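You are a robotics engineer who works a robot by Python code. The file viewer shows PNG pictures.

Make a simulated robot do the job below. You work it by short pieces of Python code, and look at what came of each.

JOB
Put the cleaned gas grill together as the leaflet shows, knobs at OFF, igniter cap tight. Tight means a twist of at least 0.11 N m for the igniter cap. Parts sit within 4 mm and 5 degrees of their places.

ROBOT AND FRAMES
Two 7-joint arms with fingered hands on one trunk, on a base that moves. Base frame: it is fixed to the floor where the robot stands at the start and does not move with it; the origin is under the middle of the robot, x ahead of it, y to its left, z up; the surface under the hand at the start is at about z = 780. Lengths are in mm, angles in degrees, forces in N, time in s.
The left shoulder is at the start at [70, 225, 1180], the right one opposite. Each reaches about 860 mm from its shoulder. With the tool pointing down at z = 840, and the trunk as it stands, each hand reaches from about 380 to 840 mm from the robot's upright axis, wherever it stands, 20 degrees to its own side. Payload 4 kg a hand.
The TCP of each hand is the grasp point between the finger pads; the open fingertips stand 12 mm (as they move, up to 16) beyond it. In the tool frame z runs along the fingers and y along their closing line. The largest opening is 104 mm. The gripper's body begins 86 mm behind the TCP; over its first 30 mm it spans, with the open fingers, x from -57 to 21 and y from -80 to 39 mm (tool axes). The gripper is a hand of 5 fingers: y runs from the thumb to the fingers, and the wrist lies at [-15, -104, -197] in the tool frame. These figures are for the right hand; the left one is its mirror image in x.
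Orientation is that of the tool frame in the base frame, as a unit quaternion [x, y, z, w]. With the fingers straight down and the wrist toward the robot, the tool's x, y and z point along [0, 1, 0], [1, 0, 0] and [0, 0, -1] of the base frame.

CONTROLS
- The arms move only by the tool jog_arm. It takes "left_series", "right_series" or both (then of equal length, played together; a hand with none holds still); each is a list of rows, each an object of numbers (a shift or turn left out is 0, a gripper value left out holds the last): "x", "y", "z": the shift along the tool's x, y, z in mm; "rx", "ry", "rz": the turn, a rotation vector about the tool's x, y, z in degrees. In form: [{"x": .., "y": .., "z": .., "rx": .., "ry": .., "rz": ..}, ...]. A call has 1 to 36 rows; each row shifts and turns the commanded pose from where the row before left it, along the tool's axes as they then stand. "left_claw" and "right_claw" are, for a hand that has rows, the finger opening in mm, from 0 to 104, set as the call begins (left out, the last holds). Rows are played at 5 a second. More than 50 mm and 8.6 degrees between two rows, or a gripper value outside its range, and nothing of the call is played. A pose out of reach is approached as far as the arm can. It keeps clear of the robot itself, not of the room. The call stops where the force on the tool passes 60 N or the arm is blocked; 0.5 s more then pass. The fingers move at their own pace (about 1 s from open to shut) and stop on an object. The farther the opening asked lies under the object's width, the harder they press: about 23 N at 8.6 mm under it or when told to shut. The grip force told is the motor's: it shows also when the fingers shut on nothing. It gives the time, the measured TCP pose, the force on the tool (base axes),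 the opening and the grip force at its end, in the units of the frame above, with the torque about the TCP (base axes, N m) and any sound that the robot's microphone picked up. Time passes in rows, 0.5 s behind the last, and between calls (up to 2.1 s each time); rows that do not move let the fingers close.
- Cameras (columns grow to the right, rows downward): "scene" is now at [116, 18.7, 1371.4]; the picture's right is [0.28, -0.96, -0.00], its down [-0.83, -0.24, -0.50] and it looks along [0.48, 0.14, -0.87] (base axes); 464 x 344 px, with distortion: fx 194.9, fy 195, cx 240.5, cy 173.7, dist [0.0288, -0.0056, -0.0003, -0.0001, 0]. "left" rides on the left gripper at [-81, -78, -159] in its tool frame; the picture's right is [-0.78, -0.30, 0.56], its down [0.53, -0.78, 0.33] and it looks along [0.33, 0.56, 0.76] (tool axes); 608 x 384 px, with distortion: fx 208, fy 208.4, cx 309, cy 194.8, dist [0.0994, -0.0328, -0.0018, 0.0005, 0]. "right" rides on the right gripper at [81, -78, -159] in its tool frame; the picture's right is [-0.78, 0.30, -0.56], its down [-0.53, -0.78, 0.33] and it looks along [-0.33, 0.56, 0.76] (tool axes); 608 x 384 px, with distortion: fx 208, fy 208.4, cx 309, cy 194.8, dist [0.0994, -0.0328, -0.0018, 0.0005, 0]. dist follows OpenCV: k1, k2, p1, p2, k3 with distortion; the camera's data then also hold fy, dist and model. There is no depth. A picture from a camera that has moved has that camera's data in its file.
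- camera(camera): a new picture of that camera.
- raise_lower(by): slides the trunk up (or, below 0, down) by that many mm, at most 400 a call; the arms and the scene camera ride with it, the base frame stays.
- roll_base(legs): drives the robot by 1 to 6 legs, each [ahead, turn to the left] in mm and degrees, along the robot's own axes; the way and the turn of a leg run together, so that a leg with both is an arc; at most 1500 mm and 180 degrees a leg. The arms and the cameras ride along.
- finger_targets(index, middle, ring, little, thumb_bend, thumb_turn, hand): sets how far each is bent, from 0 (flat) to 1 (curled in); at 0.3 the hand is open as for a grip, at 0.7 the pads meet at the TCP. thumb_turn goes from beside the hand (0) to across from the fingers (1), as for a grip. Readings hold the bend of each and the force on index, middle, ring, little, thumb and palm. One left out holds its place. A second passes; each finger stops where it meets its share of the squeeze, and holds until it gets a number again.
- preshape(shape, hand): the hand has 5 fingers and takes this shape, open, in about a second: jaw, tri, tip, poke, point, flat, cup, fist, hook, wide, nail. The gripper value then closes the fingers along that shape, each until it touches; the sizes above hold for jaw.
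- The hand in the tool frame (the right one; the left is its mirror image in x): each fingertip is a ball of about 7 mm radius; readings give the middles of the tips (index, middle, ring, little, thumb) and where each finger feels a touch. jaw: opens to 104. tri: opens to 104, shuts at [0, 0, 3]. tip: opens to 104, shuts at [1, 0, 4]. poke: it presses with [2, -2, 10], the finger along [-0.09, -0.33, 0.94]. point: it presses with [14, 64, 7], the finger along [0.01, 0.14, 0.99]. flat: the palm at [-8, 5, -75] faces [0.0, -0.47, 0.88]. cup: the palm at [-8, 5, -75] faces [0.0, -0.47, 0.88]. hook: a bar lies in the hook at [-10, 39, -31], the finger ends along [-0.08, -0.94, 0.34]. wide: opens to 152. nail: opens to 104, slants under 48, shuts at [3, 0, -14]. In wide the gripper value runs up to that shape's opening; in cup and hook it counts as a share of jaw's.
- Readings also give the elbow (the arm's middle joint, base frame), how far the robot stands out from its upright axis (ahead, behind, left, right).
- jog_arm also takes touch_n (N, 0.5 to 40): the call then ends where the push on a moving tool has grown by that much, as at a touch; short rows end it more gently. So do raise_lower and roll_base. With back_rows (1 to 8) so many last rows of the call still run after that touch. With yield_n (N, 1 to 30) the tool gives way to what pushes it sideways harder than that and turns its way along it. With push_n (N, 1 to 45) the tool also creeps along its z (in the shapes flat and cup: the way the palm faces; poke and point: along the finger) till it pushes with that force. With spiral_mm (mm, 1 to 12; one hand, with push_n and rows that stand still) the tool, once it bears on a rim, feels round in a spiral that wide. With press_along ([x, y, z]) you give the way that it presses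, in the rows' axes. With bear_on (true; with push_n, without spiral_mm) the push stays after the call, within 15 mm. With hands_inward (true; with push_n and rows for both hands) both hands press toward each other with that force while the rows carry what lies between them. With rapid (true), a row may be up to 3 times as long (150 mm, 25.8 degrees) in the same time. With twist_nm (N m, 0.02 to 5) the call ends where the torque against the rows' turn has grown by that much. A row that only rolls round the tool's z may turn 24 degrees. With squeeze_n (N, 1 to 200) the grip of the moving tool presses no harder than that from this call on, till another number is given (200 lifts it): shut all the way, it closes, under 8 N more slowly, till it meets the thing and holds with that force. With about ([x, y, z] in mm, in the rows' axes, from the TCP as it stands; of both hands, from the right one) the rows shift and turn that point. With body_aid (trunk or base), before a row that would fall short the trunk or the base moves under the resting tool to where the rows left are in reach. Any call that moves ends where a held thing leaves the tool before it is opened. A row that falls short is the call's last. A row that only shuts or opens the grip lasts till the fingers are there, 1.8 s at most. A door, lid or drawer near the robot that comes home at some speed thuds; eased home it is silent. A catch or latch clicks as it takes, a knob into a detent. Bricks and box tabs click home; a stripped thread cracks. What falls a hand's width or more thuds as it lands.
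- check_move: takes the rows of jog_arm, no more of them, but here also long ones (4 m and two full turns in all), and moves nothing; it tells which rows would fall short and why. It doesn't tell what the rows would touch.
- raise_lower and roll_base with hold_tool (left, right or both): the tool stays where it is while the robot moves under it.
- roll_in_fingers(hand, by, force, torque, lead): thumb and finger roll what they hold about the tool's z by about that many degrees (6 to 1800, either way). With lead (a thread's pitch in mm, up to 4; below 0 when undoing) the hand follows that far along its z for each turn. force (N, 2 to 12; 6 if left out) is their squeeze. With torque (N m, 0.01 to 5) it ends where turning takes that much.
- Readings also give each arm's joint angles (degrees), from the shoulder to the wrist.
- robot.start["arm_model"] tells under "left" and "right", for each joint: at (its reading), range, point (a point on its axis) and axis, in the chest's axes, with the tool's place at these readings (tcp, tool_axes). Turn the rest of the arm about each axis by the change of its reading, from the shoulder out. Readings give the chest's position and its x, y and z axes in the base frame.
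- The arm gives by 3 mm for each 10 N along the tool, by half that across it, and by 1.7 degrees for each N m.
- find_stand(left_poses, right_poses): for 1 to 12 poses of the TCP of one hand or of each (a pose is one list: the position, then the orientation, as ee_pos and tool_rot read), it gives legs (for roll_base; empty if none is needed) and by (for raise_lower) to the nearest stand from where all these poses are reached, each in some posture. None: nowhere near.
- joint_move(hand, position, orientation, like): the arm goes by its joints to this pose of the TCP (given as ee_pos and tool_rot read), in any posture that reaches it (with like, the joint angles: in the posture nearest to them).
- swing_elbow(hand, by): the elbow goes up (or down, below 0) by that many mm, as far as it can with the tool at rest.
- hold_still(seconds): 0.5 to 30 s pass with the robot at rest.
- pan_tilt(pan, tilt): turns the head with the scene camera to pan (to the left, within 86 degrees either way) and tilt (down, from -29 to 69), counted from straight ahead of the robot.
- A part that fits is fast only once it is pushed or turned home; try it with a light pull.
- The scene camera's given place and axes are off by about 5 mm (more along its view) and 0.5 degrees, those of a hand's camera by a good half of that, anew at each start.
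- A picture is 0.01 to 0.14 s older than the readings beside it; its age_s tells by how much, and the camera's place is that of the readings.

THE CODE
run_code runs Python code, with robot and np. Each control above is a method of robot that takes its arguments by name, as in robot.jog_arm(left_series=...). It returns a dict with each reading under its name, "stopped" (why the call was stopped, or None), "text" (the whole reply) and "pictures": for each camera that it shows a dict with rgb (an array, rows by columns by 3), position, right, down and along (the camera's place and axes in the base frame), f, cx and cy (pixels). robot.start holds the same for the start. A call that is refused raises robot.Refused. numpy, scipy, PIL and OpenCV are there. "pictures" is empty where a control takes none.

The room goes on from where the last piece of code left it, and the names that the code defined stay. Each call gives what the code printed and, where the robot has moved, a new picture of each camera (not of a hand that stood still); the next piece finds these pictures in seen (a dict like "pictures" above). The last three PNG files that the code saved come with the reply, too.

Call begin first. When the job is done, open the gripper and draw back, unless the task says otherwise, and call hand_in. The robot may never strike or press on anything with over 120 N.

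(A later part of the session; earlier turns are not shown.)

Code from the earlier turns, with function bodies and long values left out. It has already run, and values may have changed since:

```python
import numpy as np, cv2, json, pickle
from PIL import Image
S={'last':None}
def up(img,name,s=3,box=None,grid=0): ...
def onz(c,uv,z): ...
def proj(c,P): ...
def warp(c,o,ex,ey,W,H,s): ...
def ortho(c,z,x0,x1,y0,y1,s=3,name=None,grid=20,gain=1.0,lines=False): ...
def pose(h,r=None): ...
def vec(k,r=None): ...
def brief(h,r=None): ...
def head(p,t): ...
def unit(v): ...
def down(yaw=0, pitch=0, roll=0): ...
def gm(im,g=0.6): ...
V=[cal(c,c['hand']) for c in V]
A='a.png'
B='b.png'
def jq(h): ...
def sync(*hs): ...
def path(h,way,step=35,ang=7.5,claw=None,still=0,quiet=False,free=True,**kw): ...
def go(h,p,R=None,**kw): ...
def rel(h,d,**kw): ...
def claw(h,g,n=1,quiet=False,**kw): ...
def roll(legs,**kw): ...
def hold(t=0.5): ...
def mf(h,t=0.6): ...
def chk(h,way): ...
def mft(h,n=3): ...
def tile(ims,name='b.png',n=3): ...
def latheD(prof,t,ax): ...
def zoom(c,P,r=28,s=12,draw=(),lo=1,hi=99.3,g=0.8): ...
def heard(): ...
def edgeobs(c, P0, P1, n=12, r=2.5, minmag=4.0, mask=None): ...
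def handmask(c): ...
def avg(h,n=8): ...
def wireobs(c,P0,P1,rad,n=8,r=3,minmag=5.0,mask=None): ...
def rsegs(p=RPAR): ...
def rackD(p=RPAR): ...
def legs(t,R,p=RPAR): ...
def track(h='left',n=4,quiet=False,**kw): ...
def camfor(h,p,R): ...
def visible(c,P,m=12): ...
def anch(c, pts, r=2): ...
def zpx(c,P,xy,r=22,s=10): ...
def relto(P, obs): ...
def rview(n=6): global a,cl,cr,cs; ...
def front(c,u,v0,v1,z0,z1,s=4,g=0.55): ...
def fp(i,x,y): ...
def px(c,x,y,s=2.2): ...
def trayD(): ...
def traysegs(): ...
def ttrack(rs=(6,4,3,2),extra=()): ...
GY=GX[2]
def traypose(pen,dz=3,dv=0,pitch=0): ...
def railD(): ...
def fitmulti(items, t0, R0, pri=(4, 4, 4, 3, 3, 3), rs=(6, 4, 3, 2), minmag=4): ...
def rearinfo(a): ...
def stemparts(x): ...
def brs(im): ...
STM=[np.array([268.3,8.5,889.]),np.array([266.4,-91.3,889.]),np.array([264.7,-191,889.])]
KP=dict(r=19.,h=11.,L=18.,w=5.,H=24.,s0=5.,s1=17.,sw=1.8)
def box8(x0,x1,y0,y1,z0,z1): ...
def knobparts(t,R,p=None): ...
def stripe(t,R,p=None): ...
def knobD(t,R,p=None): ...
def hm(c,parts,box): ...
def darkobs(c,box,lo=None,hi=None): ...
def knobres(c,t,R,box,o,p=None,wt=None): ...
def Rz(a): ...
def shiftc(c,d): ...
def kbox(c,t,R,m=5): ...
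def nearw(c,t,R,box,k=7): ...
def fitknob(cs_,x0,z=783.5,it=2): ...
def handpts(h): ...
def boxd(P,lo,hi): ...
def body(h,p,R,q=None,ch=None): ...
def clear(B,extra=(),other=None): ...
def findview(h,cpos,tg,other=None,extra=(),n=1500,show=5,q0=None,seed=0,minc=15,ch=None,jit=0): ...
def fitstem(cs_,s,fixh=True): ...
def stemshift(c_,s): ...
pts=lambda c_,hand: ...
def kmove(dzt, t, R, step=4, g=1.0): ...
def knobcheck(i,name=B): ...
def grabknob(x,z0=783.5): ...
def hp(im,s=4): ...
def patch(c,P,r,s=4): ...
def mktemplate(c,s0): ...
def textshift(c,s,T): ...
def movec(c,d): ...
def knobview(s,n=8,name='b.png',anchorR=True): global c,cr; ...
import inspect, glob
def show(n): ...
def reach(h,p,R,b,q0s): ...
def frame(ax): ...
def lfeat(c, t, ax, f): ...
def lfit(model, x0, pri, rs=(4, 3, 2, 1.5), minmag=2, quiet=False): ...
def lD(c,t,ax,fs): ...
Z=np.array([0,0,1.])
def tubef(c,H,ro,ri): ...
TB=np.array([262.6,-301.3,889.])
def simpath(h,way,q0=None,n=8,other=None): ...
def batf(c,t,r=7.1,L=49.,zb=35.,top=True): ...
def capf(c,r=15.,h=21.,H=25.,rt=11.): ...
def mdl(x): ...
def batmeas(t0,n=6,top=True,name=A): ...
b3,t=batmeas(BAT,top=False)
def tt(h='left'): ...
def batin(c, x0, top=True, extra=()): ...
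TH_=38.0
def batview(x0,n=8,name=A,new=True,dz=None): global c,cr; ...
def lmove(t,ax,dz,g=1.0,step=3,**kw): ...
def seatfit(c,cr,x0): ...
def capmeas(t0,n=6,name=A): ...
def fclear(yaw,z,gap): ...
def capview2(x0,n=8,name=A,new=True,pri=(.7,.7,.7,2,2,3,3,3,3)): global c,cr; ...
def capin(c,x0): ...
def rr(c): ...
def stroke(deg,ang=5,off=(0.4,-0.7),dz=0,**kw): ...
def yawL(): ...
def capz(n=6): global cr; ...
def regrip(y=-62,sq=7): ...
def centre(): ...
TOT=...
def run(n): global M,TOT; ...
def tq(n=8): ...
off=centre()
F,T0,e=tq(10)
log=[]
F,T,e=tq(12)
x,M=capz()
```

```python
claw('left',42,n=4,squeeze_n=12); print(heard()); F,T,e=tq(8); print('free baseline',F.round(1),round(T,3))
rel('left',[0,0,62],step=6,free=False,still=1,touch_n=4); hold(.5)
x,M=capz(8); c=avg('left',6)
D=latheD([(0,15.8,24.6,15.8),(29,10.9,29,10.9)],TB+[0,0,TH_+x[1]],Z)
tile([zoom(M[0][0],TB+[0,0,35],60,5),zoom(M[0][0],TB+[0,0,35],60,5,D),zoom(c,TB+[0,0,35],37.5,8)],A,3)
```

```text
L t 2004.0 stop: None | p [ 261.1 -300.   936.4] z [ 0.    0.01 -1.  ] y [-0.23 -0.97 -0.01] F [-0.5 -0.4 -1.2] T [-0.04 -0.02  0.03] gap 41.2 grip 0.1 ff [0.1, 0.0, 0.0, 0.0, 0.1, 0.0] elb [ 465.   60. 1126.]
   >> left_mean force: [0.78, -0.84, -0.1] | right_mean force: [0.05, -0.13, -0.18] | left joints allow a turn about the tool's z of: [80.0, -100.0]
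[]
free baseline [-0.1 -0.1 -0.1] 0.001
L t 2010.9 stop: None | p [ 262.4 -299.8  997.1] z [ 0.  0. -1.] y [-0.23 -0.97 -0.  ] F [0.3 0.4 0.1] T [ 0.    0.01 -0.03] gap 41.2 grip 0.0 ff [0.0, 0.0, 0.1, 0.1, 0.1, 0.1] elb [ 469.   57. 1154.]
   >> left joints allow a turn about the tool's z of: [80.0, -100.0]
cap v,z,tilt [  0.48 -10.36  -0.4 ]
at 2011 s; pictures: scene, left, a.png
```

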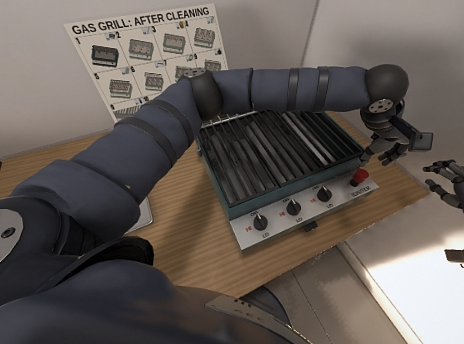

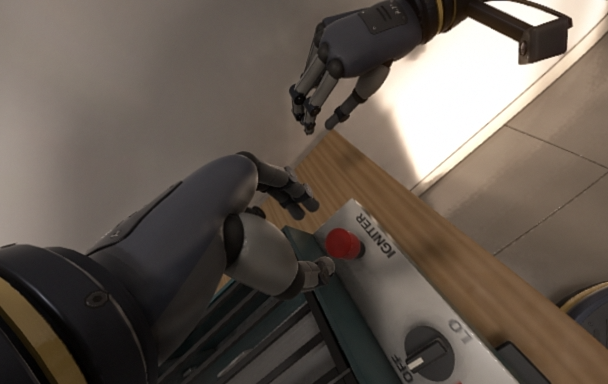

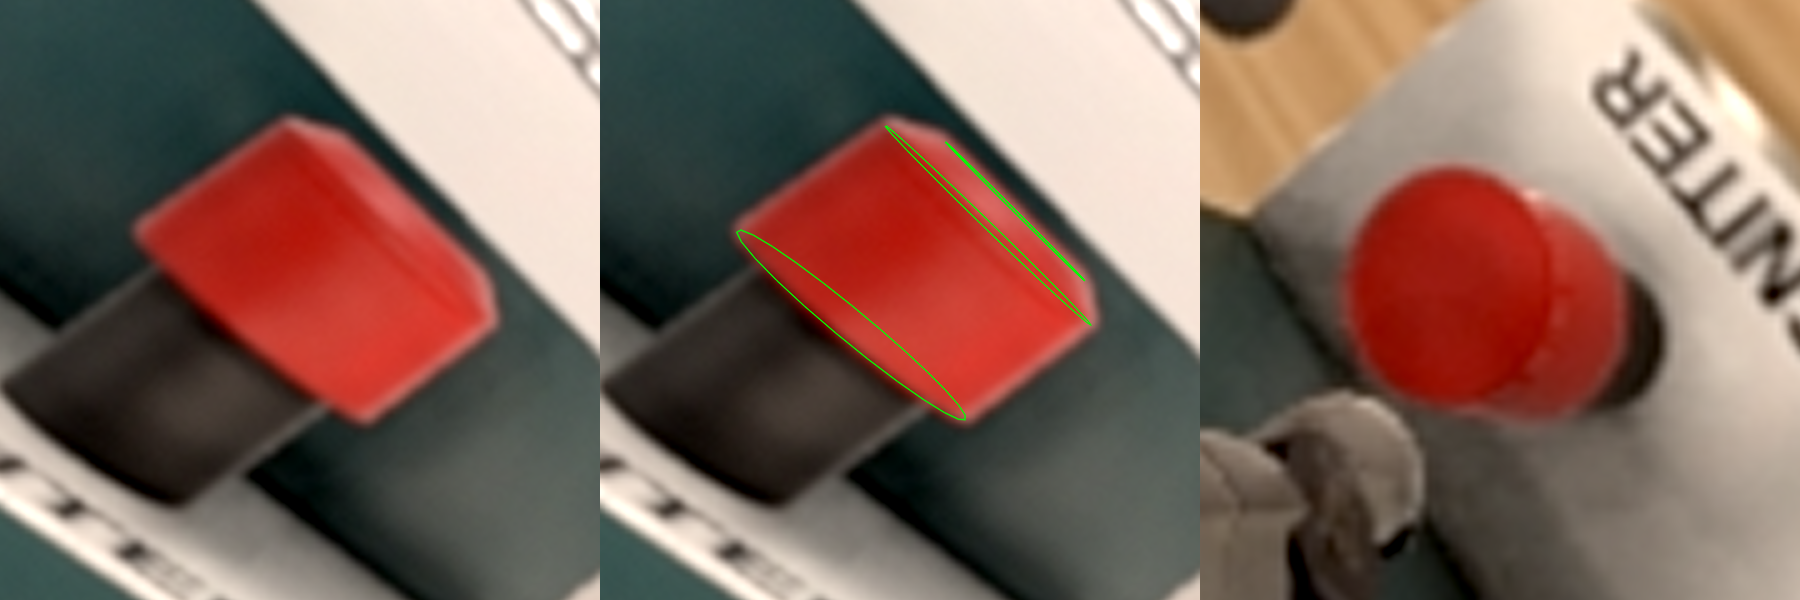

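```python
claw('left',24,n=2,quiet=True)
Wk=[([s[0]+70,s[1]-55,995],down(-88)) for s in STM[::-1]]
simpath('left',Wk); r=chk('left',Wk); KV=[]
if 'every row is in reach' in r['text']:
    ims=[]
    for w,s in zip(Wk,STM[::-1]):
        go('left',*w,step=20,ang=6,quiet=True); hold(0.5); c=avg('left',8); KV.append(c)
        x=fitknob([c],np.r_[s[:2],GY],z=891.6); print(c['position'].round(),x)
        ims.append([cv2.resize(gm(ortho(c,891.6+29.3,s[0]-25,s[0]+25,s[1]-25,s[1]+25,10,grid=0),0.6),(500,500)),cv2.resize(gm(ortho(c,889,s[0]-45,s[0]+45,s[1]-45,s[1]+45,500/90,grid=0),0.7),(500,500))])
    tile([i[0] for i in ims[::-1]]+[i[1] for i in ims[::-1]],A,3)
```

```text
[ 334.7 -246.   995. ] m 32 clr 25 q [ 84.  21. -82.  99.  62. -69.  42.] elb [ 517.  116. 1156.]
[ 336.4 -146.3  995. ] m 23 clr 25 q [ 83.  35. -81. 121.  60. -72.  50.] elb [ 552.  190. 1154.]
[338.3 -46.5 995. ] m 5 clr 25 q [ 82.  50. -80. 139.  61. -73.  54.] elb [ 568.  276. 1156.]
every row is in reach
knob [ 265.  -192.4    2.1] 53.5
[ 253. -171. 1146.] [ 265.03 -192.4     2.11]
knob [266.6 -91.9  -3.8] 46.0
[ 254.  -73. 1146.] [266.62 -91.86  -3.84]
knob [269.4   9.   -1.8] 42.9
[ 254.   25. 1149.] [269.42   9.05  -1.84]
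at 2018 s; pictures: scene, left, a.png
```

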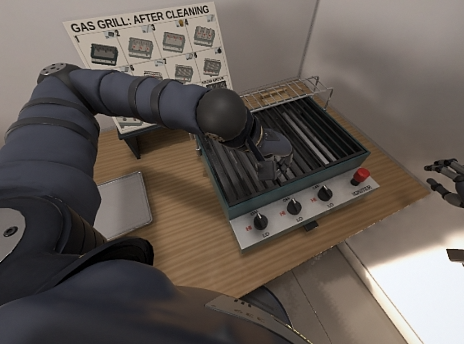

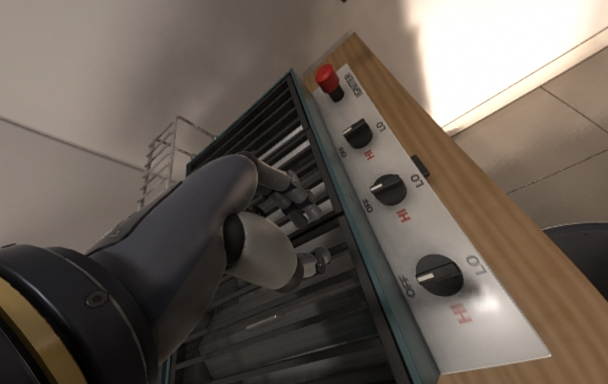

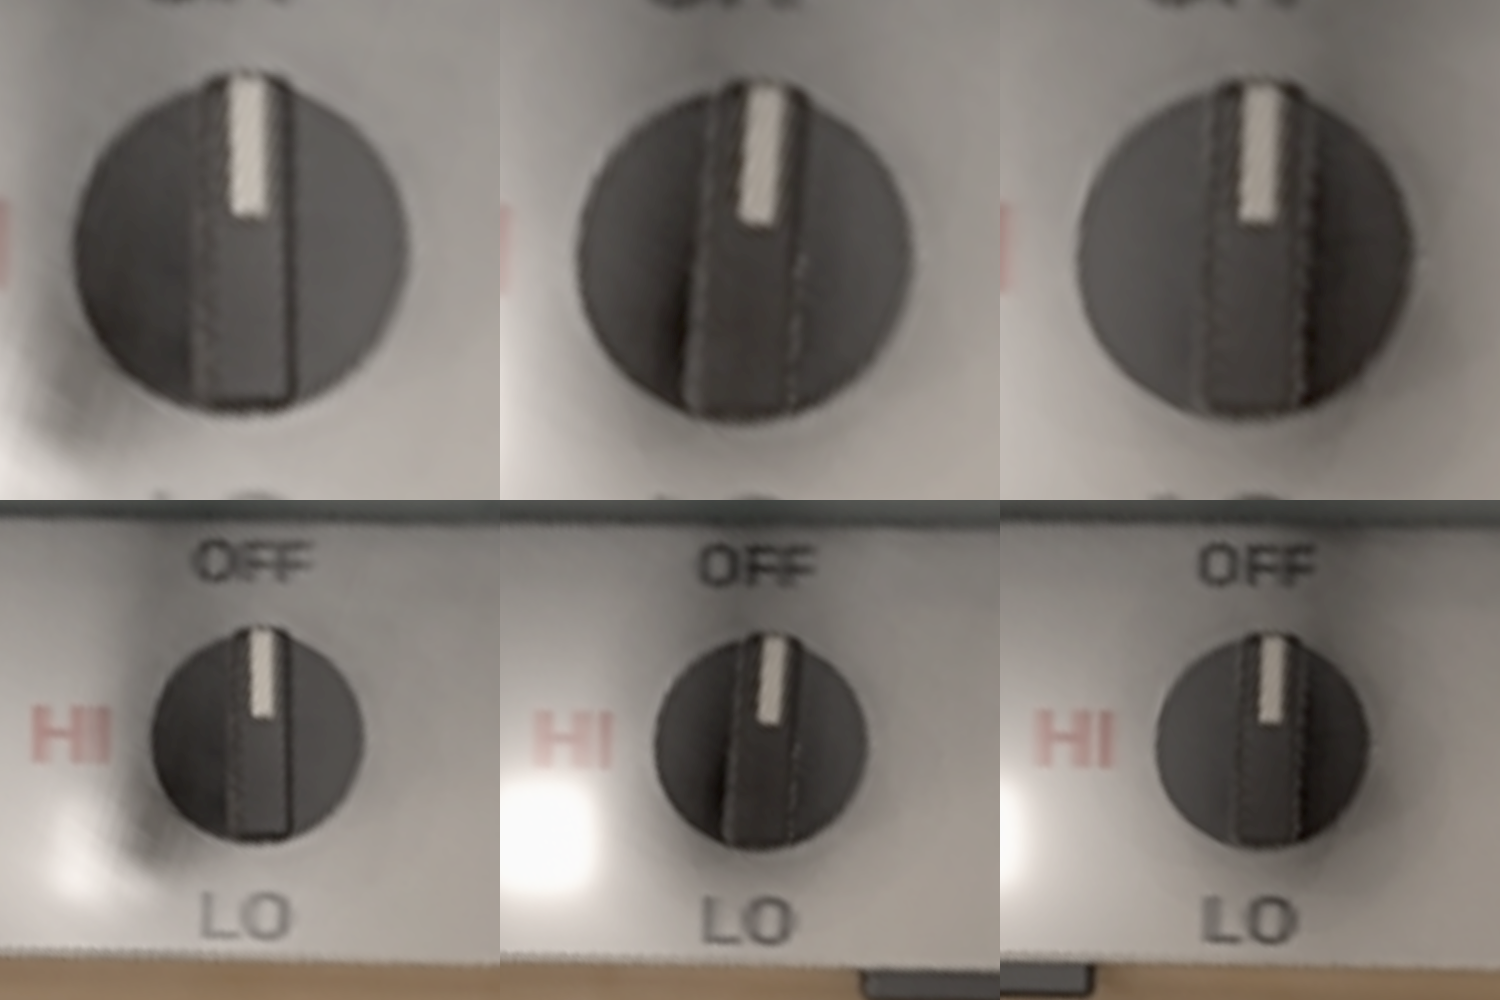

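```python
def stripeang(c,s,z=920.9,sc=20):
    cc=dict(c,rgb=c['f32']); im=ortho(cc,z,s[0]-25,s[0]+25,s[1]-25,s[1]+25,sc,grid=0).astype(float).mean(2)
    H=im.shape[0]; yy=[];xx=[]
    sub=im[int(9*sc):int(21*sc),int(19*sc):int(32*sc)]; th=(np.percentile(sub,90)+np.percentile(sub,20))/2
    for y in range(int(10.5*sc),int(20*sc),4):
        row=im[y,int(19*sc):int(32*sc)]; w=np.clip((row-th)/(0.15*th)+0.5,0,1); k=row.argmax()
        w[:max(k-4*sc,0)]=0; w[k+4*sc:]=0
        yy.append(y); xx.append((w*np.arange(len(w))).sum()/w.sum()+int(19*sc))
    k=np.polyfit(yy,xx,1); mid=np.array([np.mean(xx),np.mean(yy)])
    return np.degrees(np.arctan(k[0])),np.array([s[0]+25-mid[1]/sc,s[1]+25-mid[0]/sc])
def edgeang(c,s):
    E=edgeobs(c,[s[0]-38,s[1]+50,889],[s[0]-40,s[1]-50,889],40,3,4,handmask(c))
    P=np.array([onz(c,q,889) for _,q,_ in E]); k=np.polyfit(P[:,1],P[:,0],1); r=P[:,0]-np.polyval(k,P[:,1]); g=np.abs(r)<max(0.3,2*np.median(np.abs(r))); k=np.polyfit(P[g,1],P[g,0],1)
    return -np.degrees(np.arctan(k[0])),g.sum()
def diskc(c,s):
    m=lambda x:[(c,np.r_[x[:2],891.6],Z,[('arc',x[2],0,-80,80,16),('arc',x[2],KP['h'],100,260,16)],1)]
    return lfit(m,[s[0],s[1],18],[3,3,1],rs=(2.5,2,1.5),quiet=True)
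print(KP)
for c,s in zip(KV,STM[::-1]):
    a,m_=stripeang(c,s); e=edgeang(c,s); d=diskc(c,s); print('stripe',round(a,2),'from centre',np.degrees(np.arctan2(*(m_-d[:2])[::-1])).round(1),'edge',np.round(e,2),'disk',d.round(1))
s=STM[1]; c=KV[1]; o=gm(ortho(c,920.9,s[0]-25,s[0]+25,s[1]-25,s[1]+25,20,grid=0),0.5)
for a,col in ((-1.3,(0,255,0)),(-4.0,(0,255,255))):
    for dx in (-5,5):
        d=np.array([-np.sin(np.radians(a)),-np.cos(np.radians(a))]); p0=np.array([505+dx*20,500]); cv2.line(o,tuple((p0+d*480).astype(int).tolist()),tuple((p0+d*380).astype(int).tolist()),col,1); cv2.line(o,tuple((p0-d*480).astype(int).tolist()),tuple((p0-d*360).astype(int).tolist()),col,1)
Image.fromarray(o).save(A)
```

```text
{'r': 18.0, 'h': 14.8, 'L': 16.5, 'w': 4.5, 'H': 29.3, 's0': 2.8, 's1': 16.0, 'sw': 1.65}
stripe -2.35 from centre -1.3 edge [-1.01 40.  ] disk [ 265.1 -191.7   18. ]
stripe -4.83 from centre -3.8 edge [-1.2 40. ] disk [266.6 -91.8  18. ]
stripe 0.51 from centre 1.7 edge [-1.15 40.  ] disk [269.4   8.4  17.9]
at 2018 s; pictures: a.png
```

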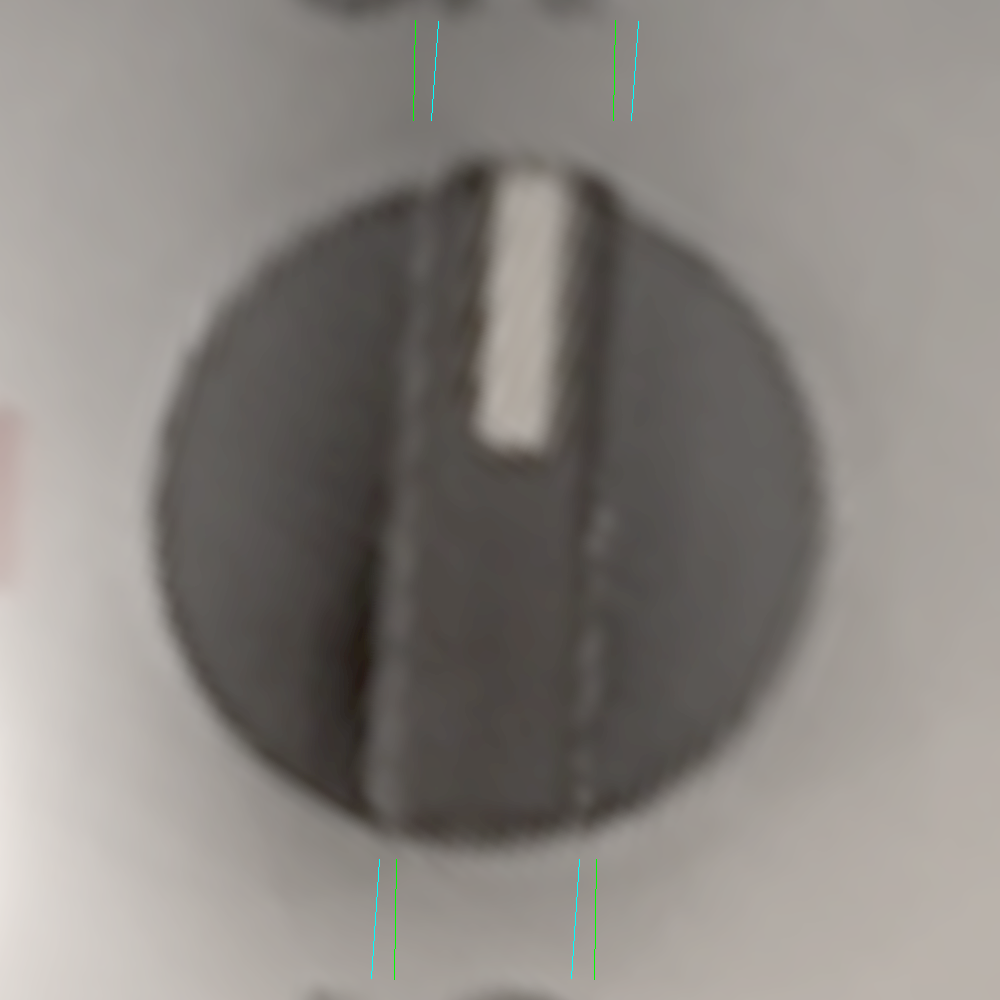

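```python
Wv=[([380,-110,1080],down(-88)),([540,-210,1130],down(-88))]
simpath('left',Wv); r=chk('left',Wv)
if 'every row is in reach' in r['text']:
    path('left',Wv,step=25,ang=6); hold(.5); ov=avg('left',4)
    Image.fromarray(gm(ortho(ov,952,190,660,-400,120,2.4,grid=0),0.6)).save(A)
o=np.array([871,286,1174.]); ey=unit(np.array([727,291,916.])-o)
Image.fromarray(gm(warp(b3,o+ey*195+[0,-200,0],[0,-1,0],ey,225,105,6),0.7)).save(B)
```

```text
[ 380. -110. 1080.] m 6 clr 36 q [ 93.  44. -74. 121.  77. -76.  41.] elb [ 565.  240. 1197.]
[ 540. -210. 1130.] m 27 clr 69 q [ 96.  34. -72.  77.  86. -75.   5.] elb [ 549.  184. 1214.]
every row is in reach
L t 2021.5 stop: None | p [ 539.8 -210.5 1130.7] z [-0.    0.01 -1.  ] y [ 0.04 -1.   -0.01] F [ 0.3 -0.3  0.2] T [0.01 0.04 0.01] gap 24.6 grip 0.1 ff [0.0, 0.1, 0.1, 0.0, 0.1, 0.0] elb [ 545.  180. 1209.]
   >> left joints allow a turn about the tool's z of: [60.0, -130.0]
at 2022 s; pictures: scene, left, a.png, b.png
```

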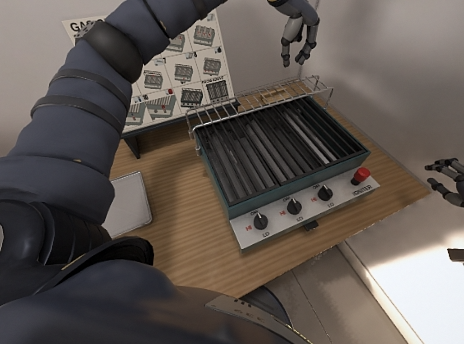

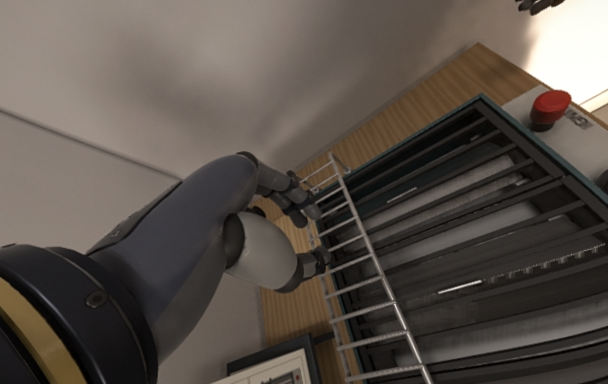

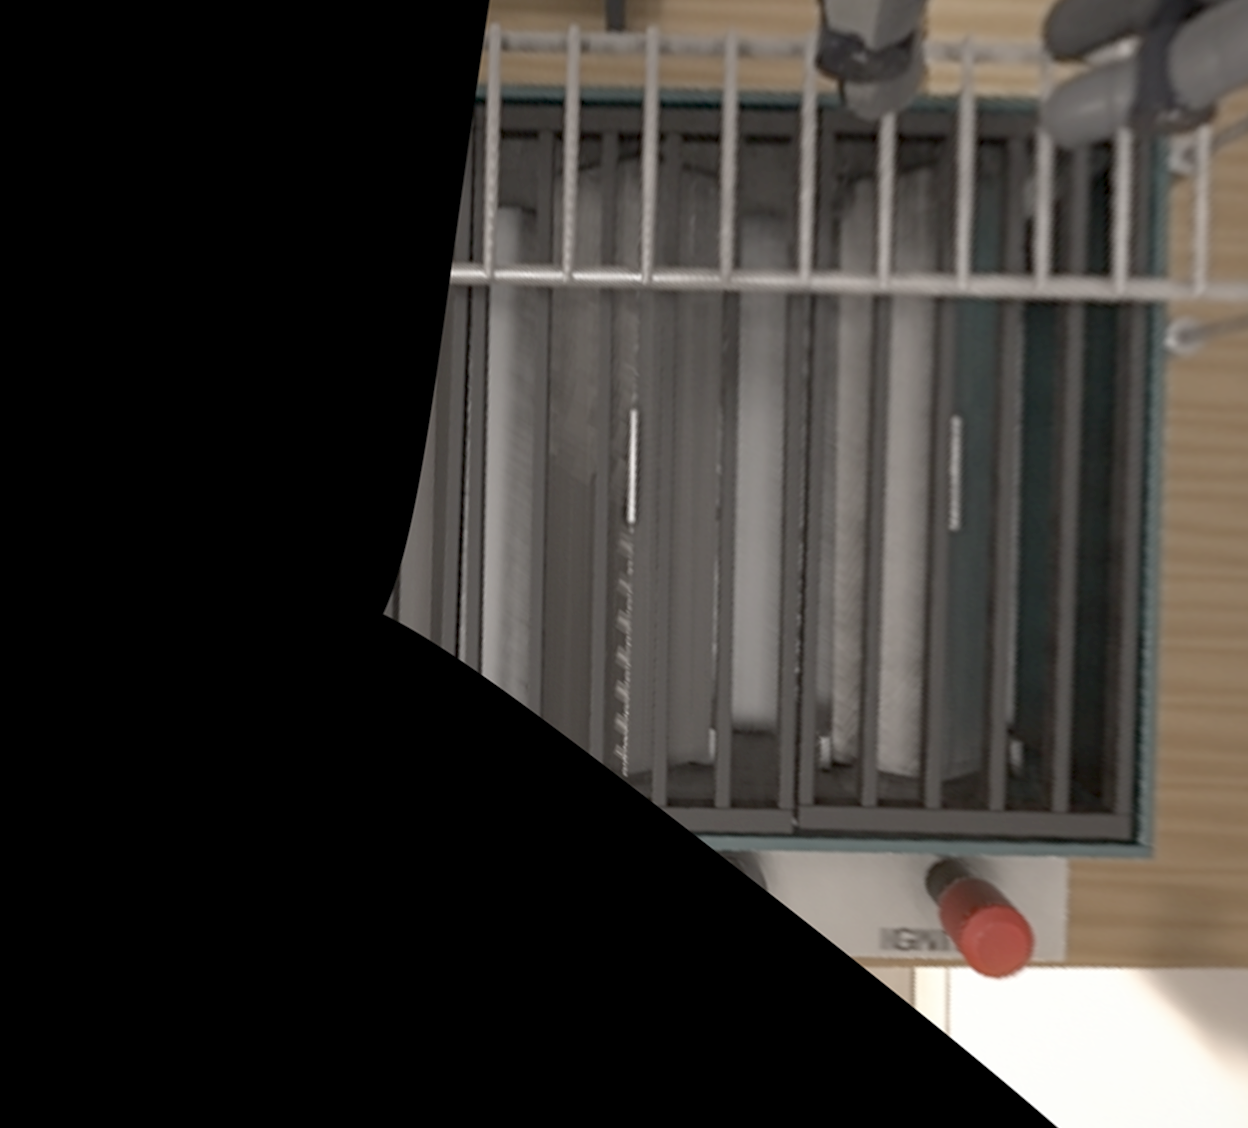

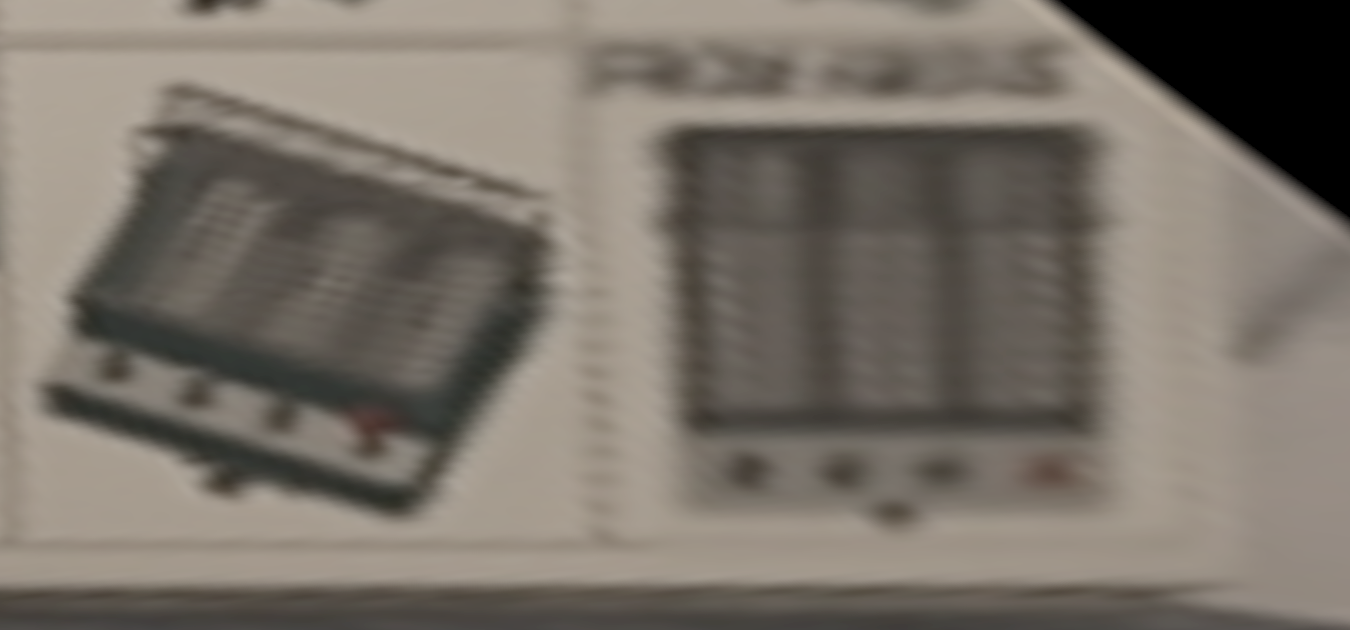

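```python
claw('left',80,n=2,squeeze_n=200,quiet=True); claw('right',80,n=2,squeeze_n=200,quiet=True)
r=roll([[-280,0]]); sync('left','right')
r=chk('left',[([300,20,1130],down(-88))])
brief('left'); brief('right')
head(35,42); sc=avg('scene',4); up(gm(sc,0.8),A,3)
head(62,42); sc2=avg('scene',4); up(gm(sc2,0.8),B,3); print(heard())
```

```text
base [-159.35  419.15  -49.9 ] None chest z 1177.9 [] elbows [ 371.  391. 1211.] [-372.   77.  893.]
every row is in reach
L t 2026.1 stop: None | p [ 359.1    5.  1133.5] z [ 0.  0. -1.] y [ 0.03 -1.   -0.  ] F [0.9 1.  0.8] T [-0.03 -0.04 -0.02] gap 79.4 grip 0.0 ff [0.0, 0.0, 0.0, 0.0, 0.1, 0.1] elb [ 371.  391. 1211.]
R t 2026.1 stop: None | p [  -0.9 -234.2  950.8] z [ 0.77 -0.37 -0.52] y [0.57 0.03 0.82] F [-0.6  1.2  0. ] T [ 0.01 -0.02 -0.02] gap 82.6 grip 0.1 ff [0.0, 0.1, 0.1, 0.0, 0.1, 0.0] elb [-372.   77.  893.]
[]
at 2029 s; pictures: scene, right, left, a.png, b.png
```

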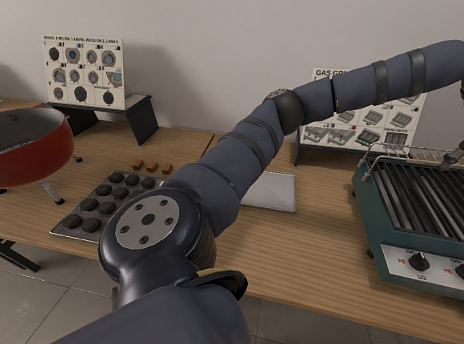

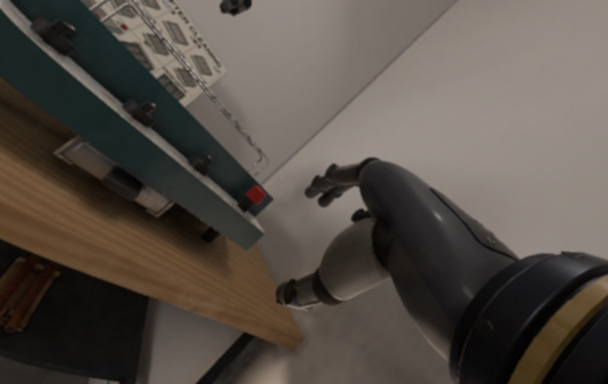

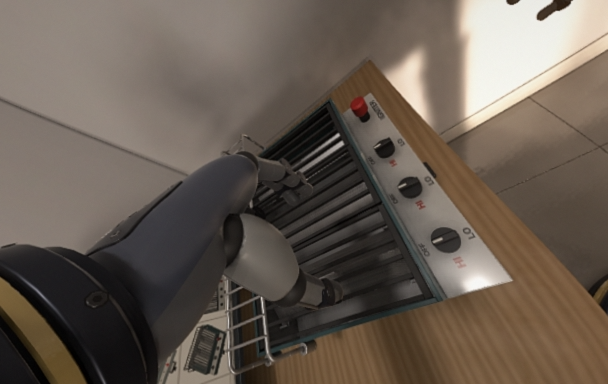

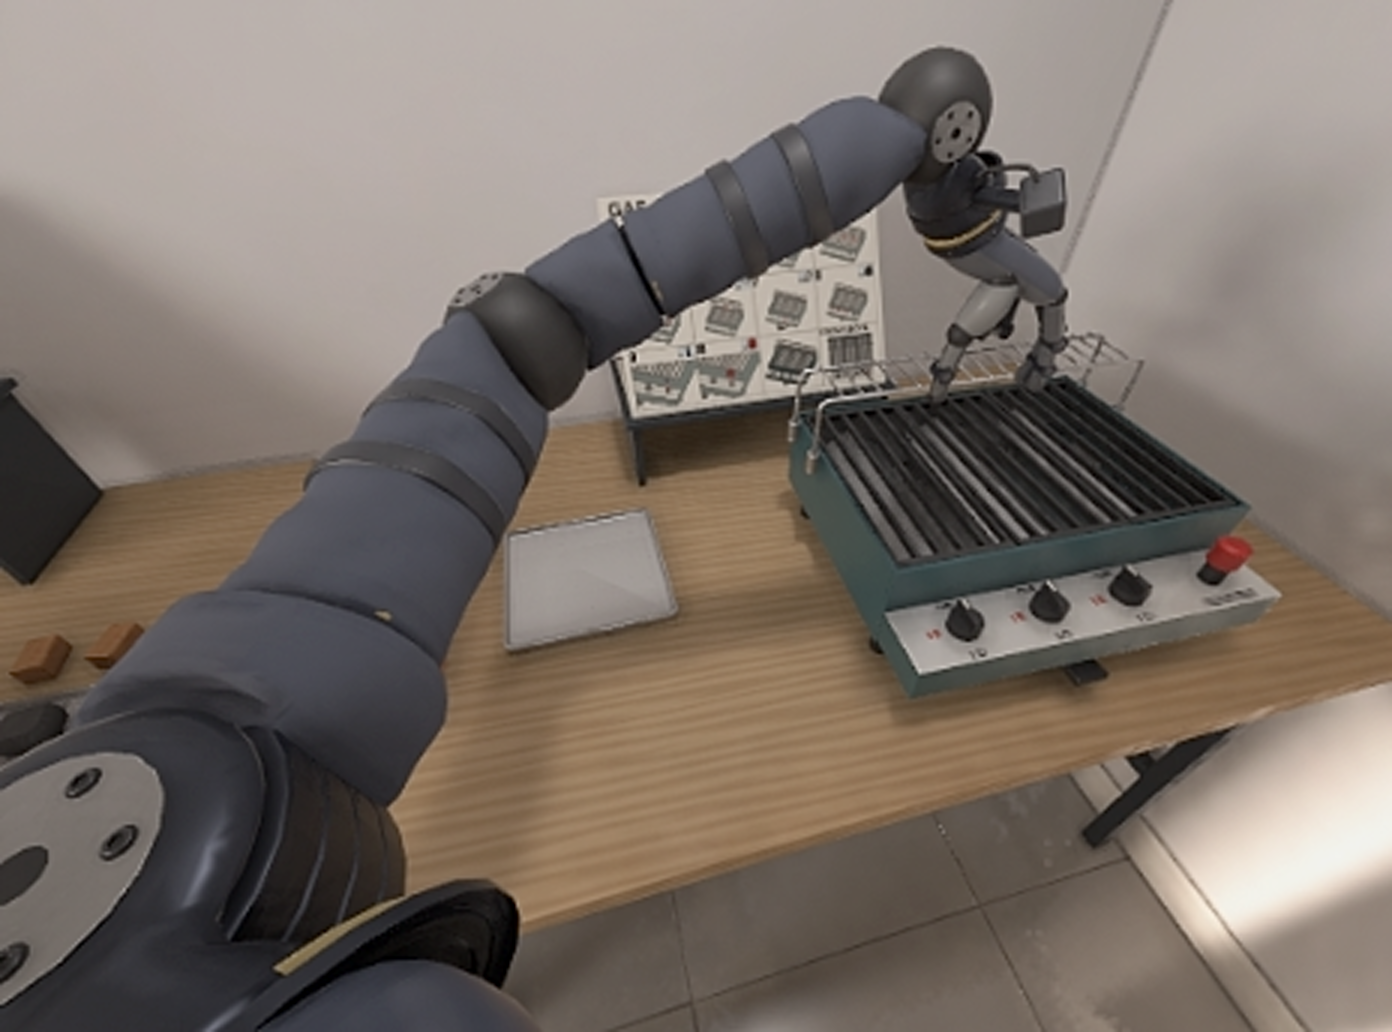

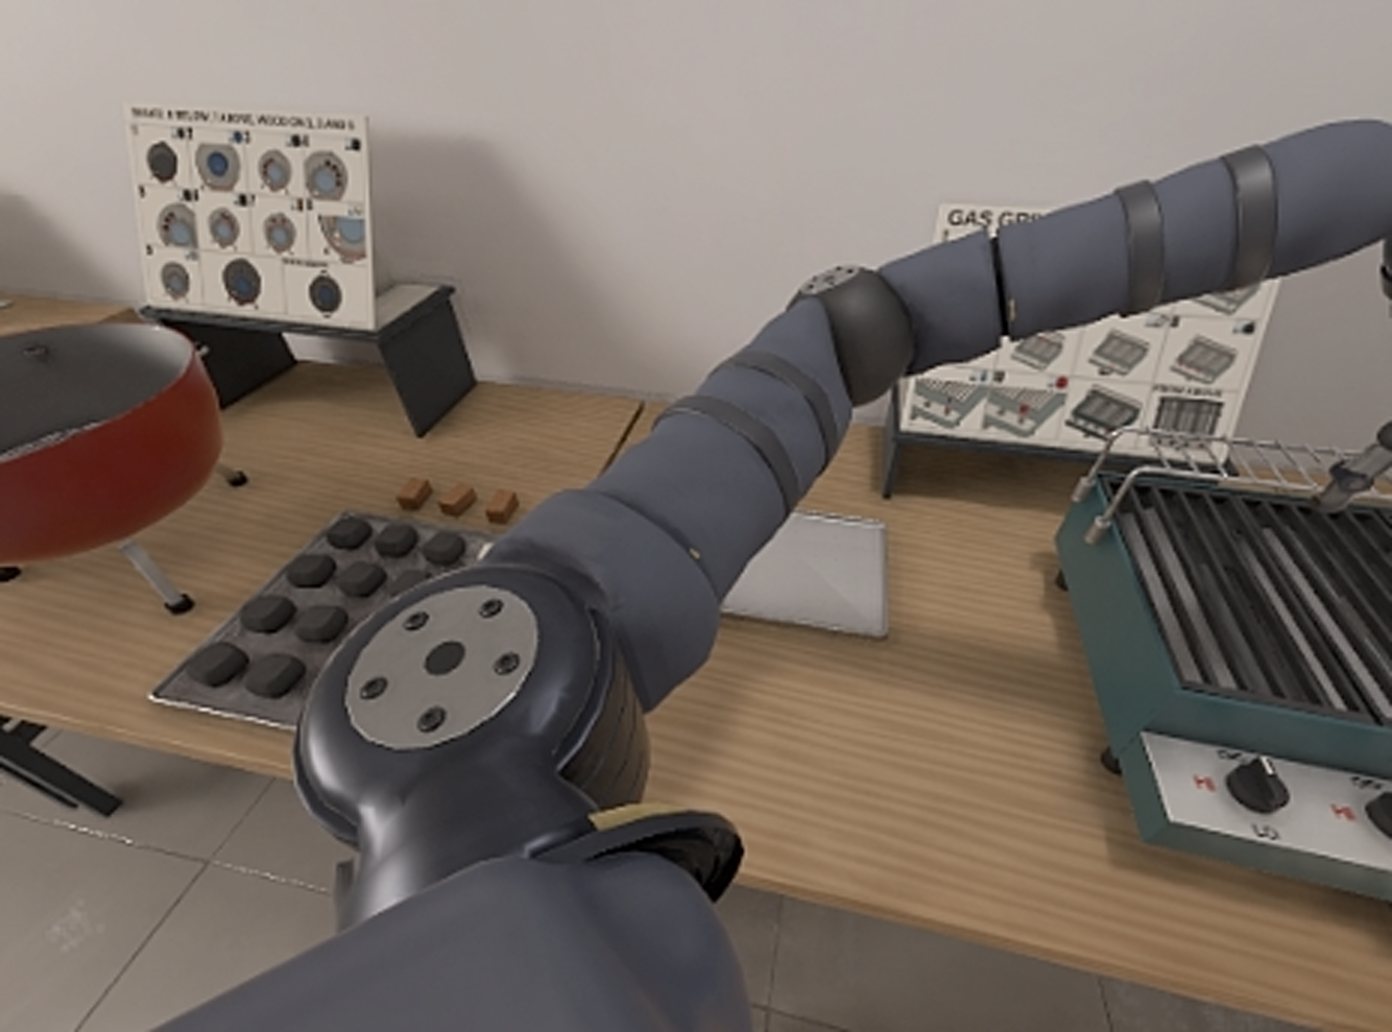

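```python
Wd=[([100,60,1090],down(-75))]
simpath('left',Wd,other=body('right',*pose('right'),jq('right'))); r=chk('left',Wd)
if 'every row is in reach' in r['text']: path('left',Wd,step=25)
head(48,38); sc=avg('scene',4); up(gm(sc,0.8),A,3); print(heard())
```

```text
[ 100.   60. 1090.] m 26 clr 150 q [ 99.  22. -77. 118.  69. -88.  71.] elb [ 336.  341. 1229.]
every row is in reach
L t 2031.7 stop: None | p [ 103.4   56.  1089.3] z [ 0.  0. -1.] y [ 0.25 -0.97  0.  ] F [ 0.9 -0.  -0.2] T [ 0.    0.   -0.01] gap 79.4 grip 0.0 ff [0.0, 0.1, 0.0, 0.0, 0.0, 0.0] elb [ 338.  337. 1222.]
   >> left joints allow a turn about the tool's z of: [210.0, -130.0]
[]
at 2033 s; pictures: scene, left, a.png
```

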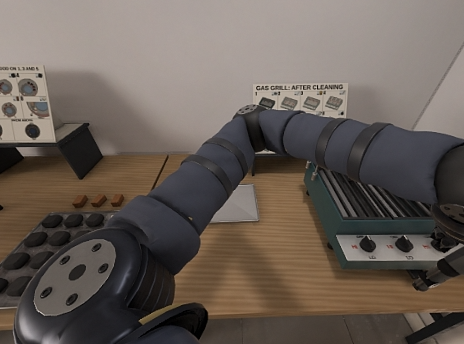

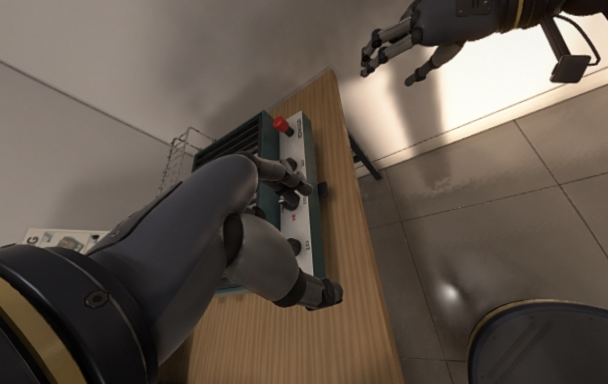

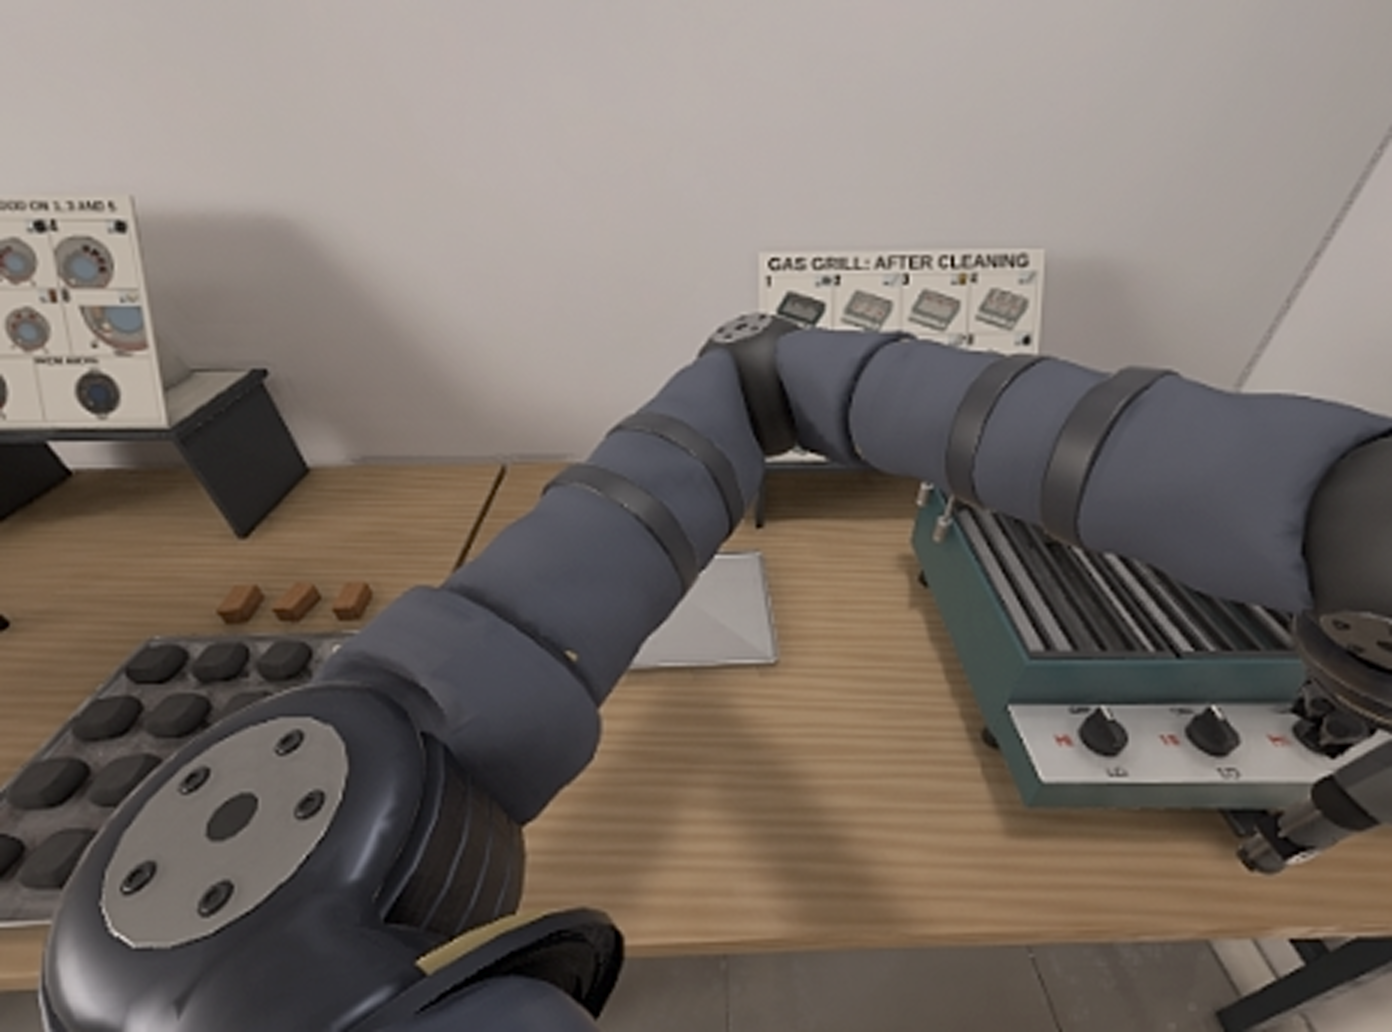

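```python
o=np.array([871,286,1174.]); ey=unit(np.array([727,291,916.])-o)
cands=[(k,v) for k,v in list(globals().items()) if isinstance(v,dict) and 'rgb' in v and 'position' in v]+[(f'V{i}',v) for i,v in enumerate(V)]
P1=o+ey*75+[0,-52,0]; out=[]
for k,c_ in cands:
    try:
        q=proj(c_,np.array([P1,P1+[0,-40,0],P1+ey*40,P1+[0,45,0],P1-ey*40])); H,W=c_['rgb'].shape[:2]
        if (q[:,0]>0).all() and (q[:,0]<W).all() and (q[:,1]>0).all() and (q[:,1]<H).all() and not handmask(c_)[q[:,1].astype(int),q[:,0].astype(int)].any():
            out.append((abs(np.linalg.det(np.array([q[1]-q[0],q[2]-q[0]]))),k,c_))
    except Exception as e: pass
out.sort(key=lambda t:-t[0]); print([(round(a),k) for a,k,_ in out[:10]])
ims=[gm(warp(c_,o,[0,-1,0],ey,215,135,3.6),0.7) for a,k,c_ in out[:4]]; tile(ims,A,2)
print(glob.glob('*.png'))
```

```text
[(1421, 'V148'), (890, 'V7'), (634, 'ck3'), (530, 'V152'), (453, 'V11'), (413, 'V75'), (411, 'V32'), (359, 'p1'), (358, 'V34'), (358, 'V37')]
['a.png', 'c.png', 'd.png', 'b.png']
at 2033 s; pictures: a.png
```

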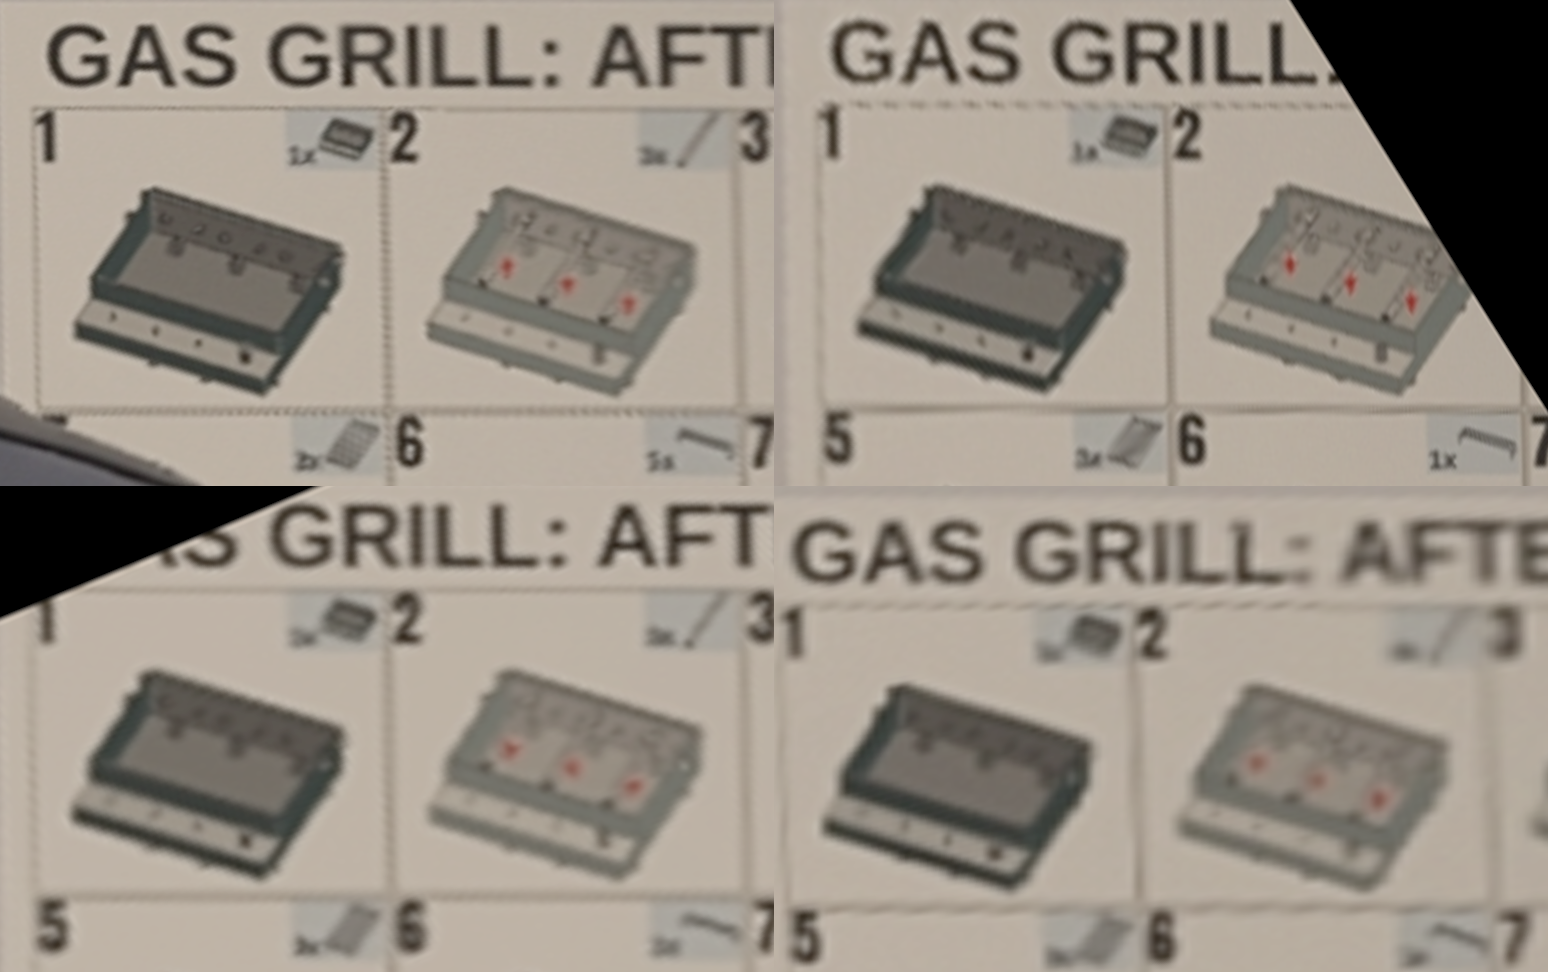

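Request:
hand_in()

```text
Handed in.
```

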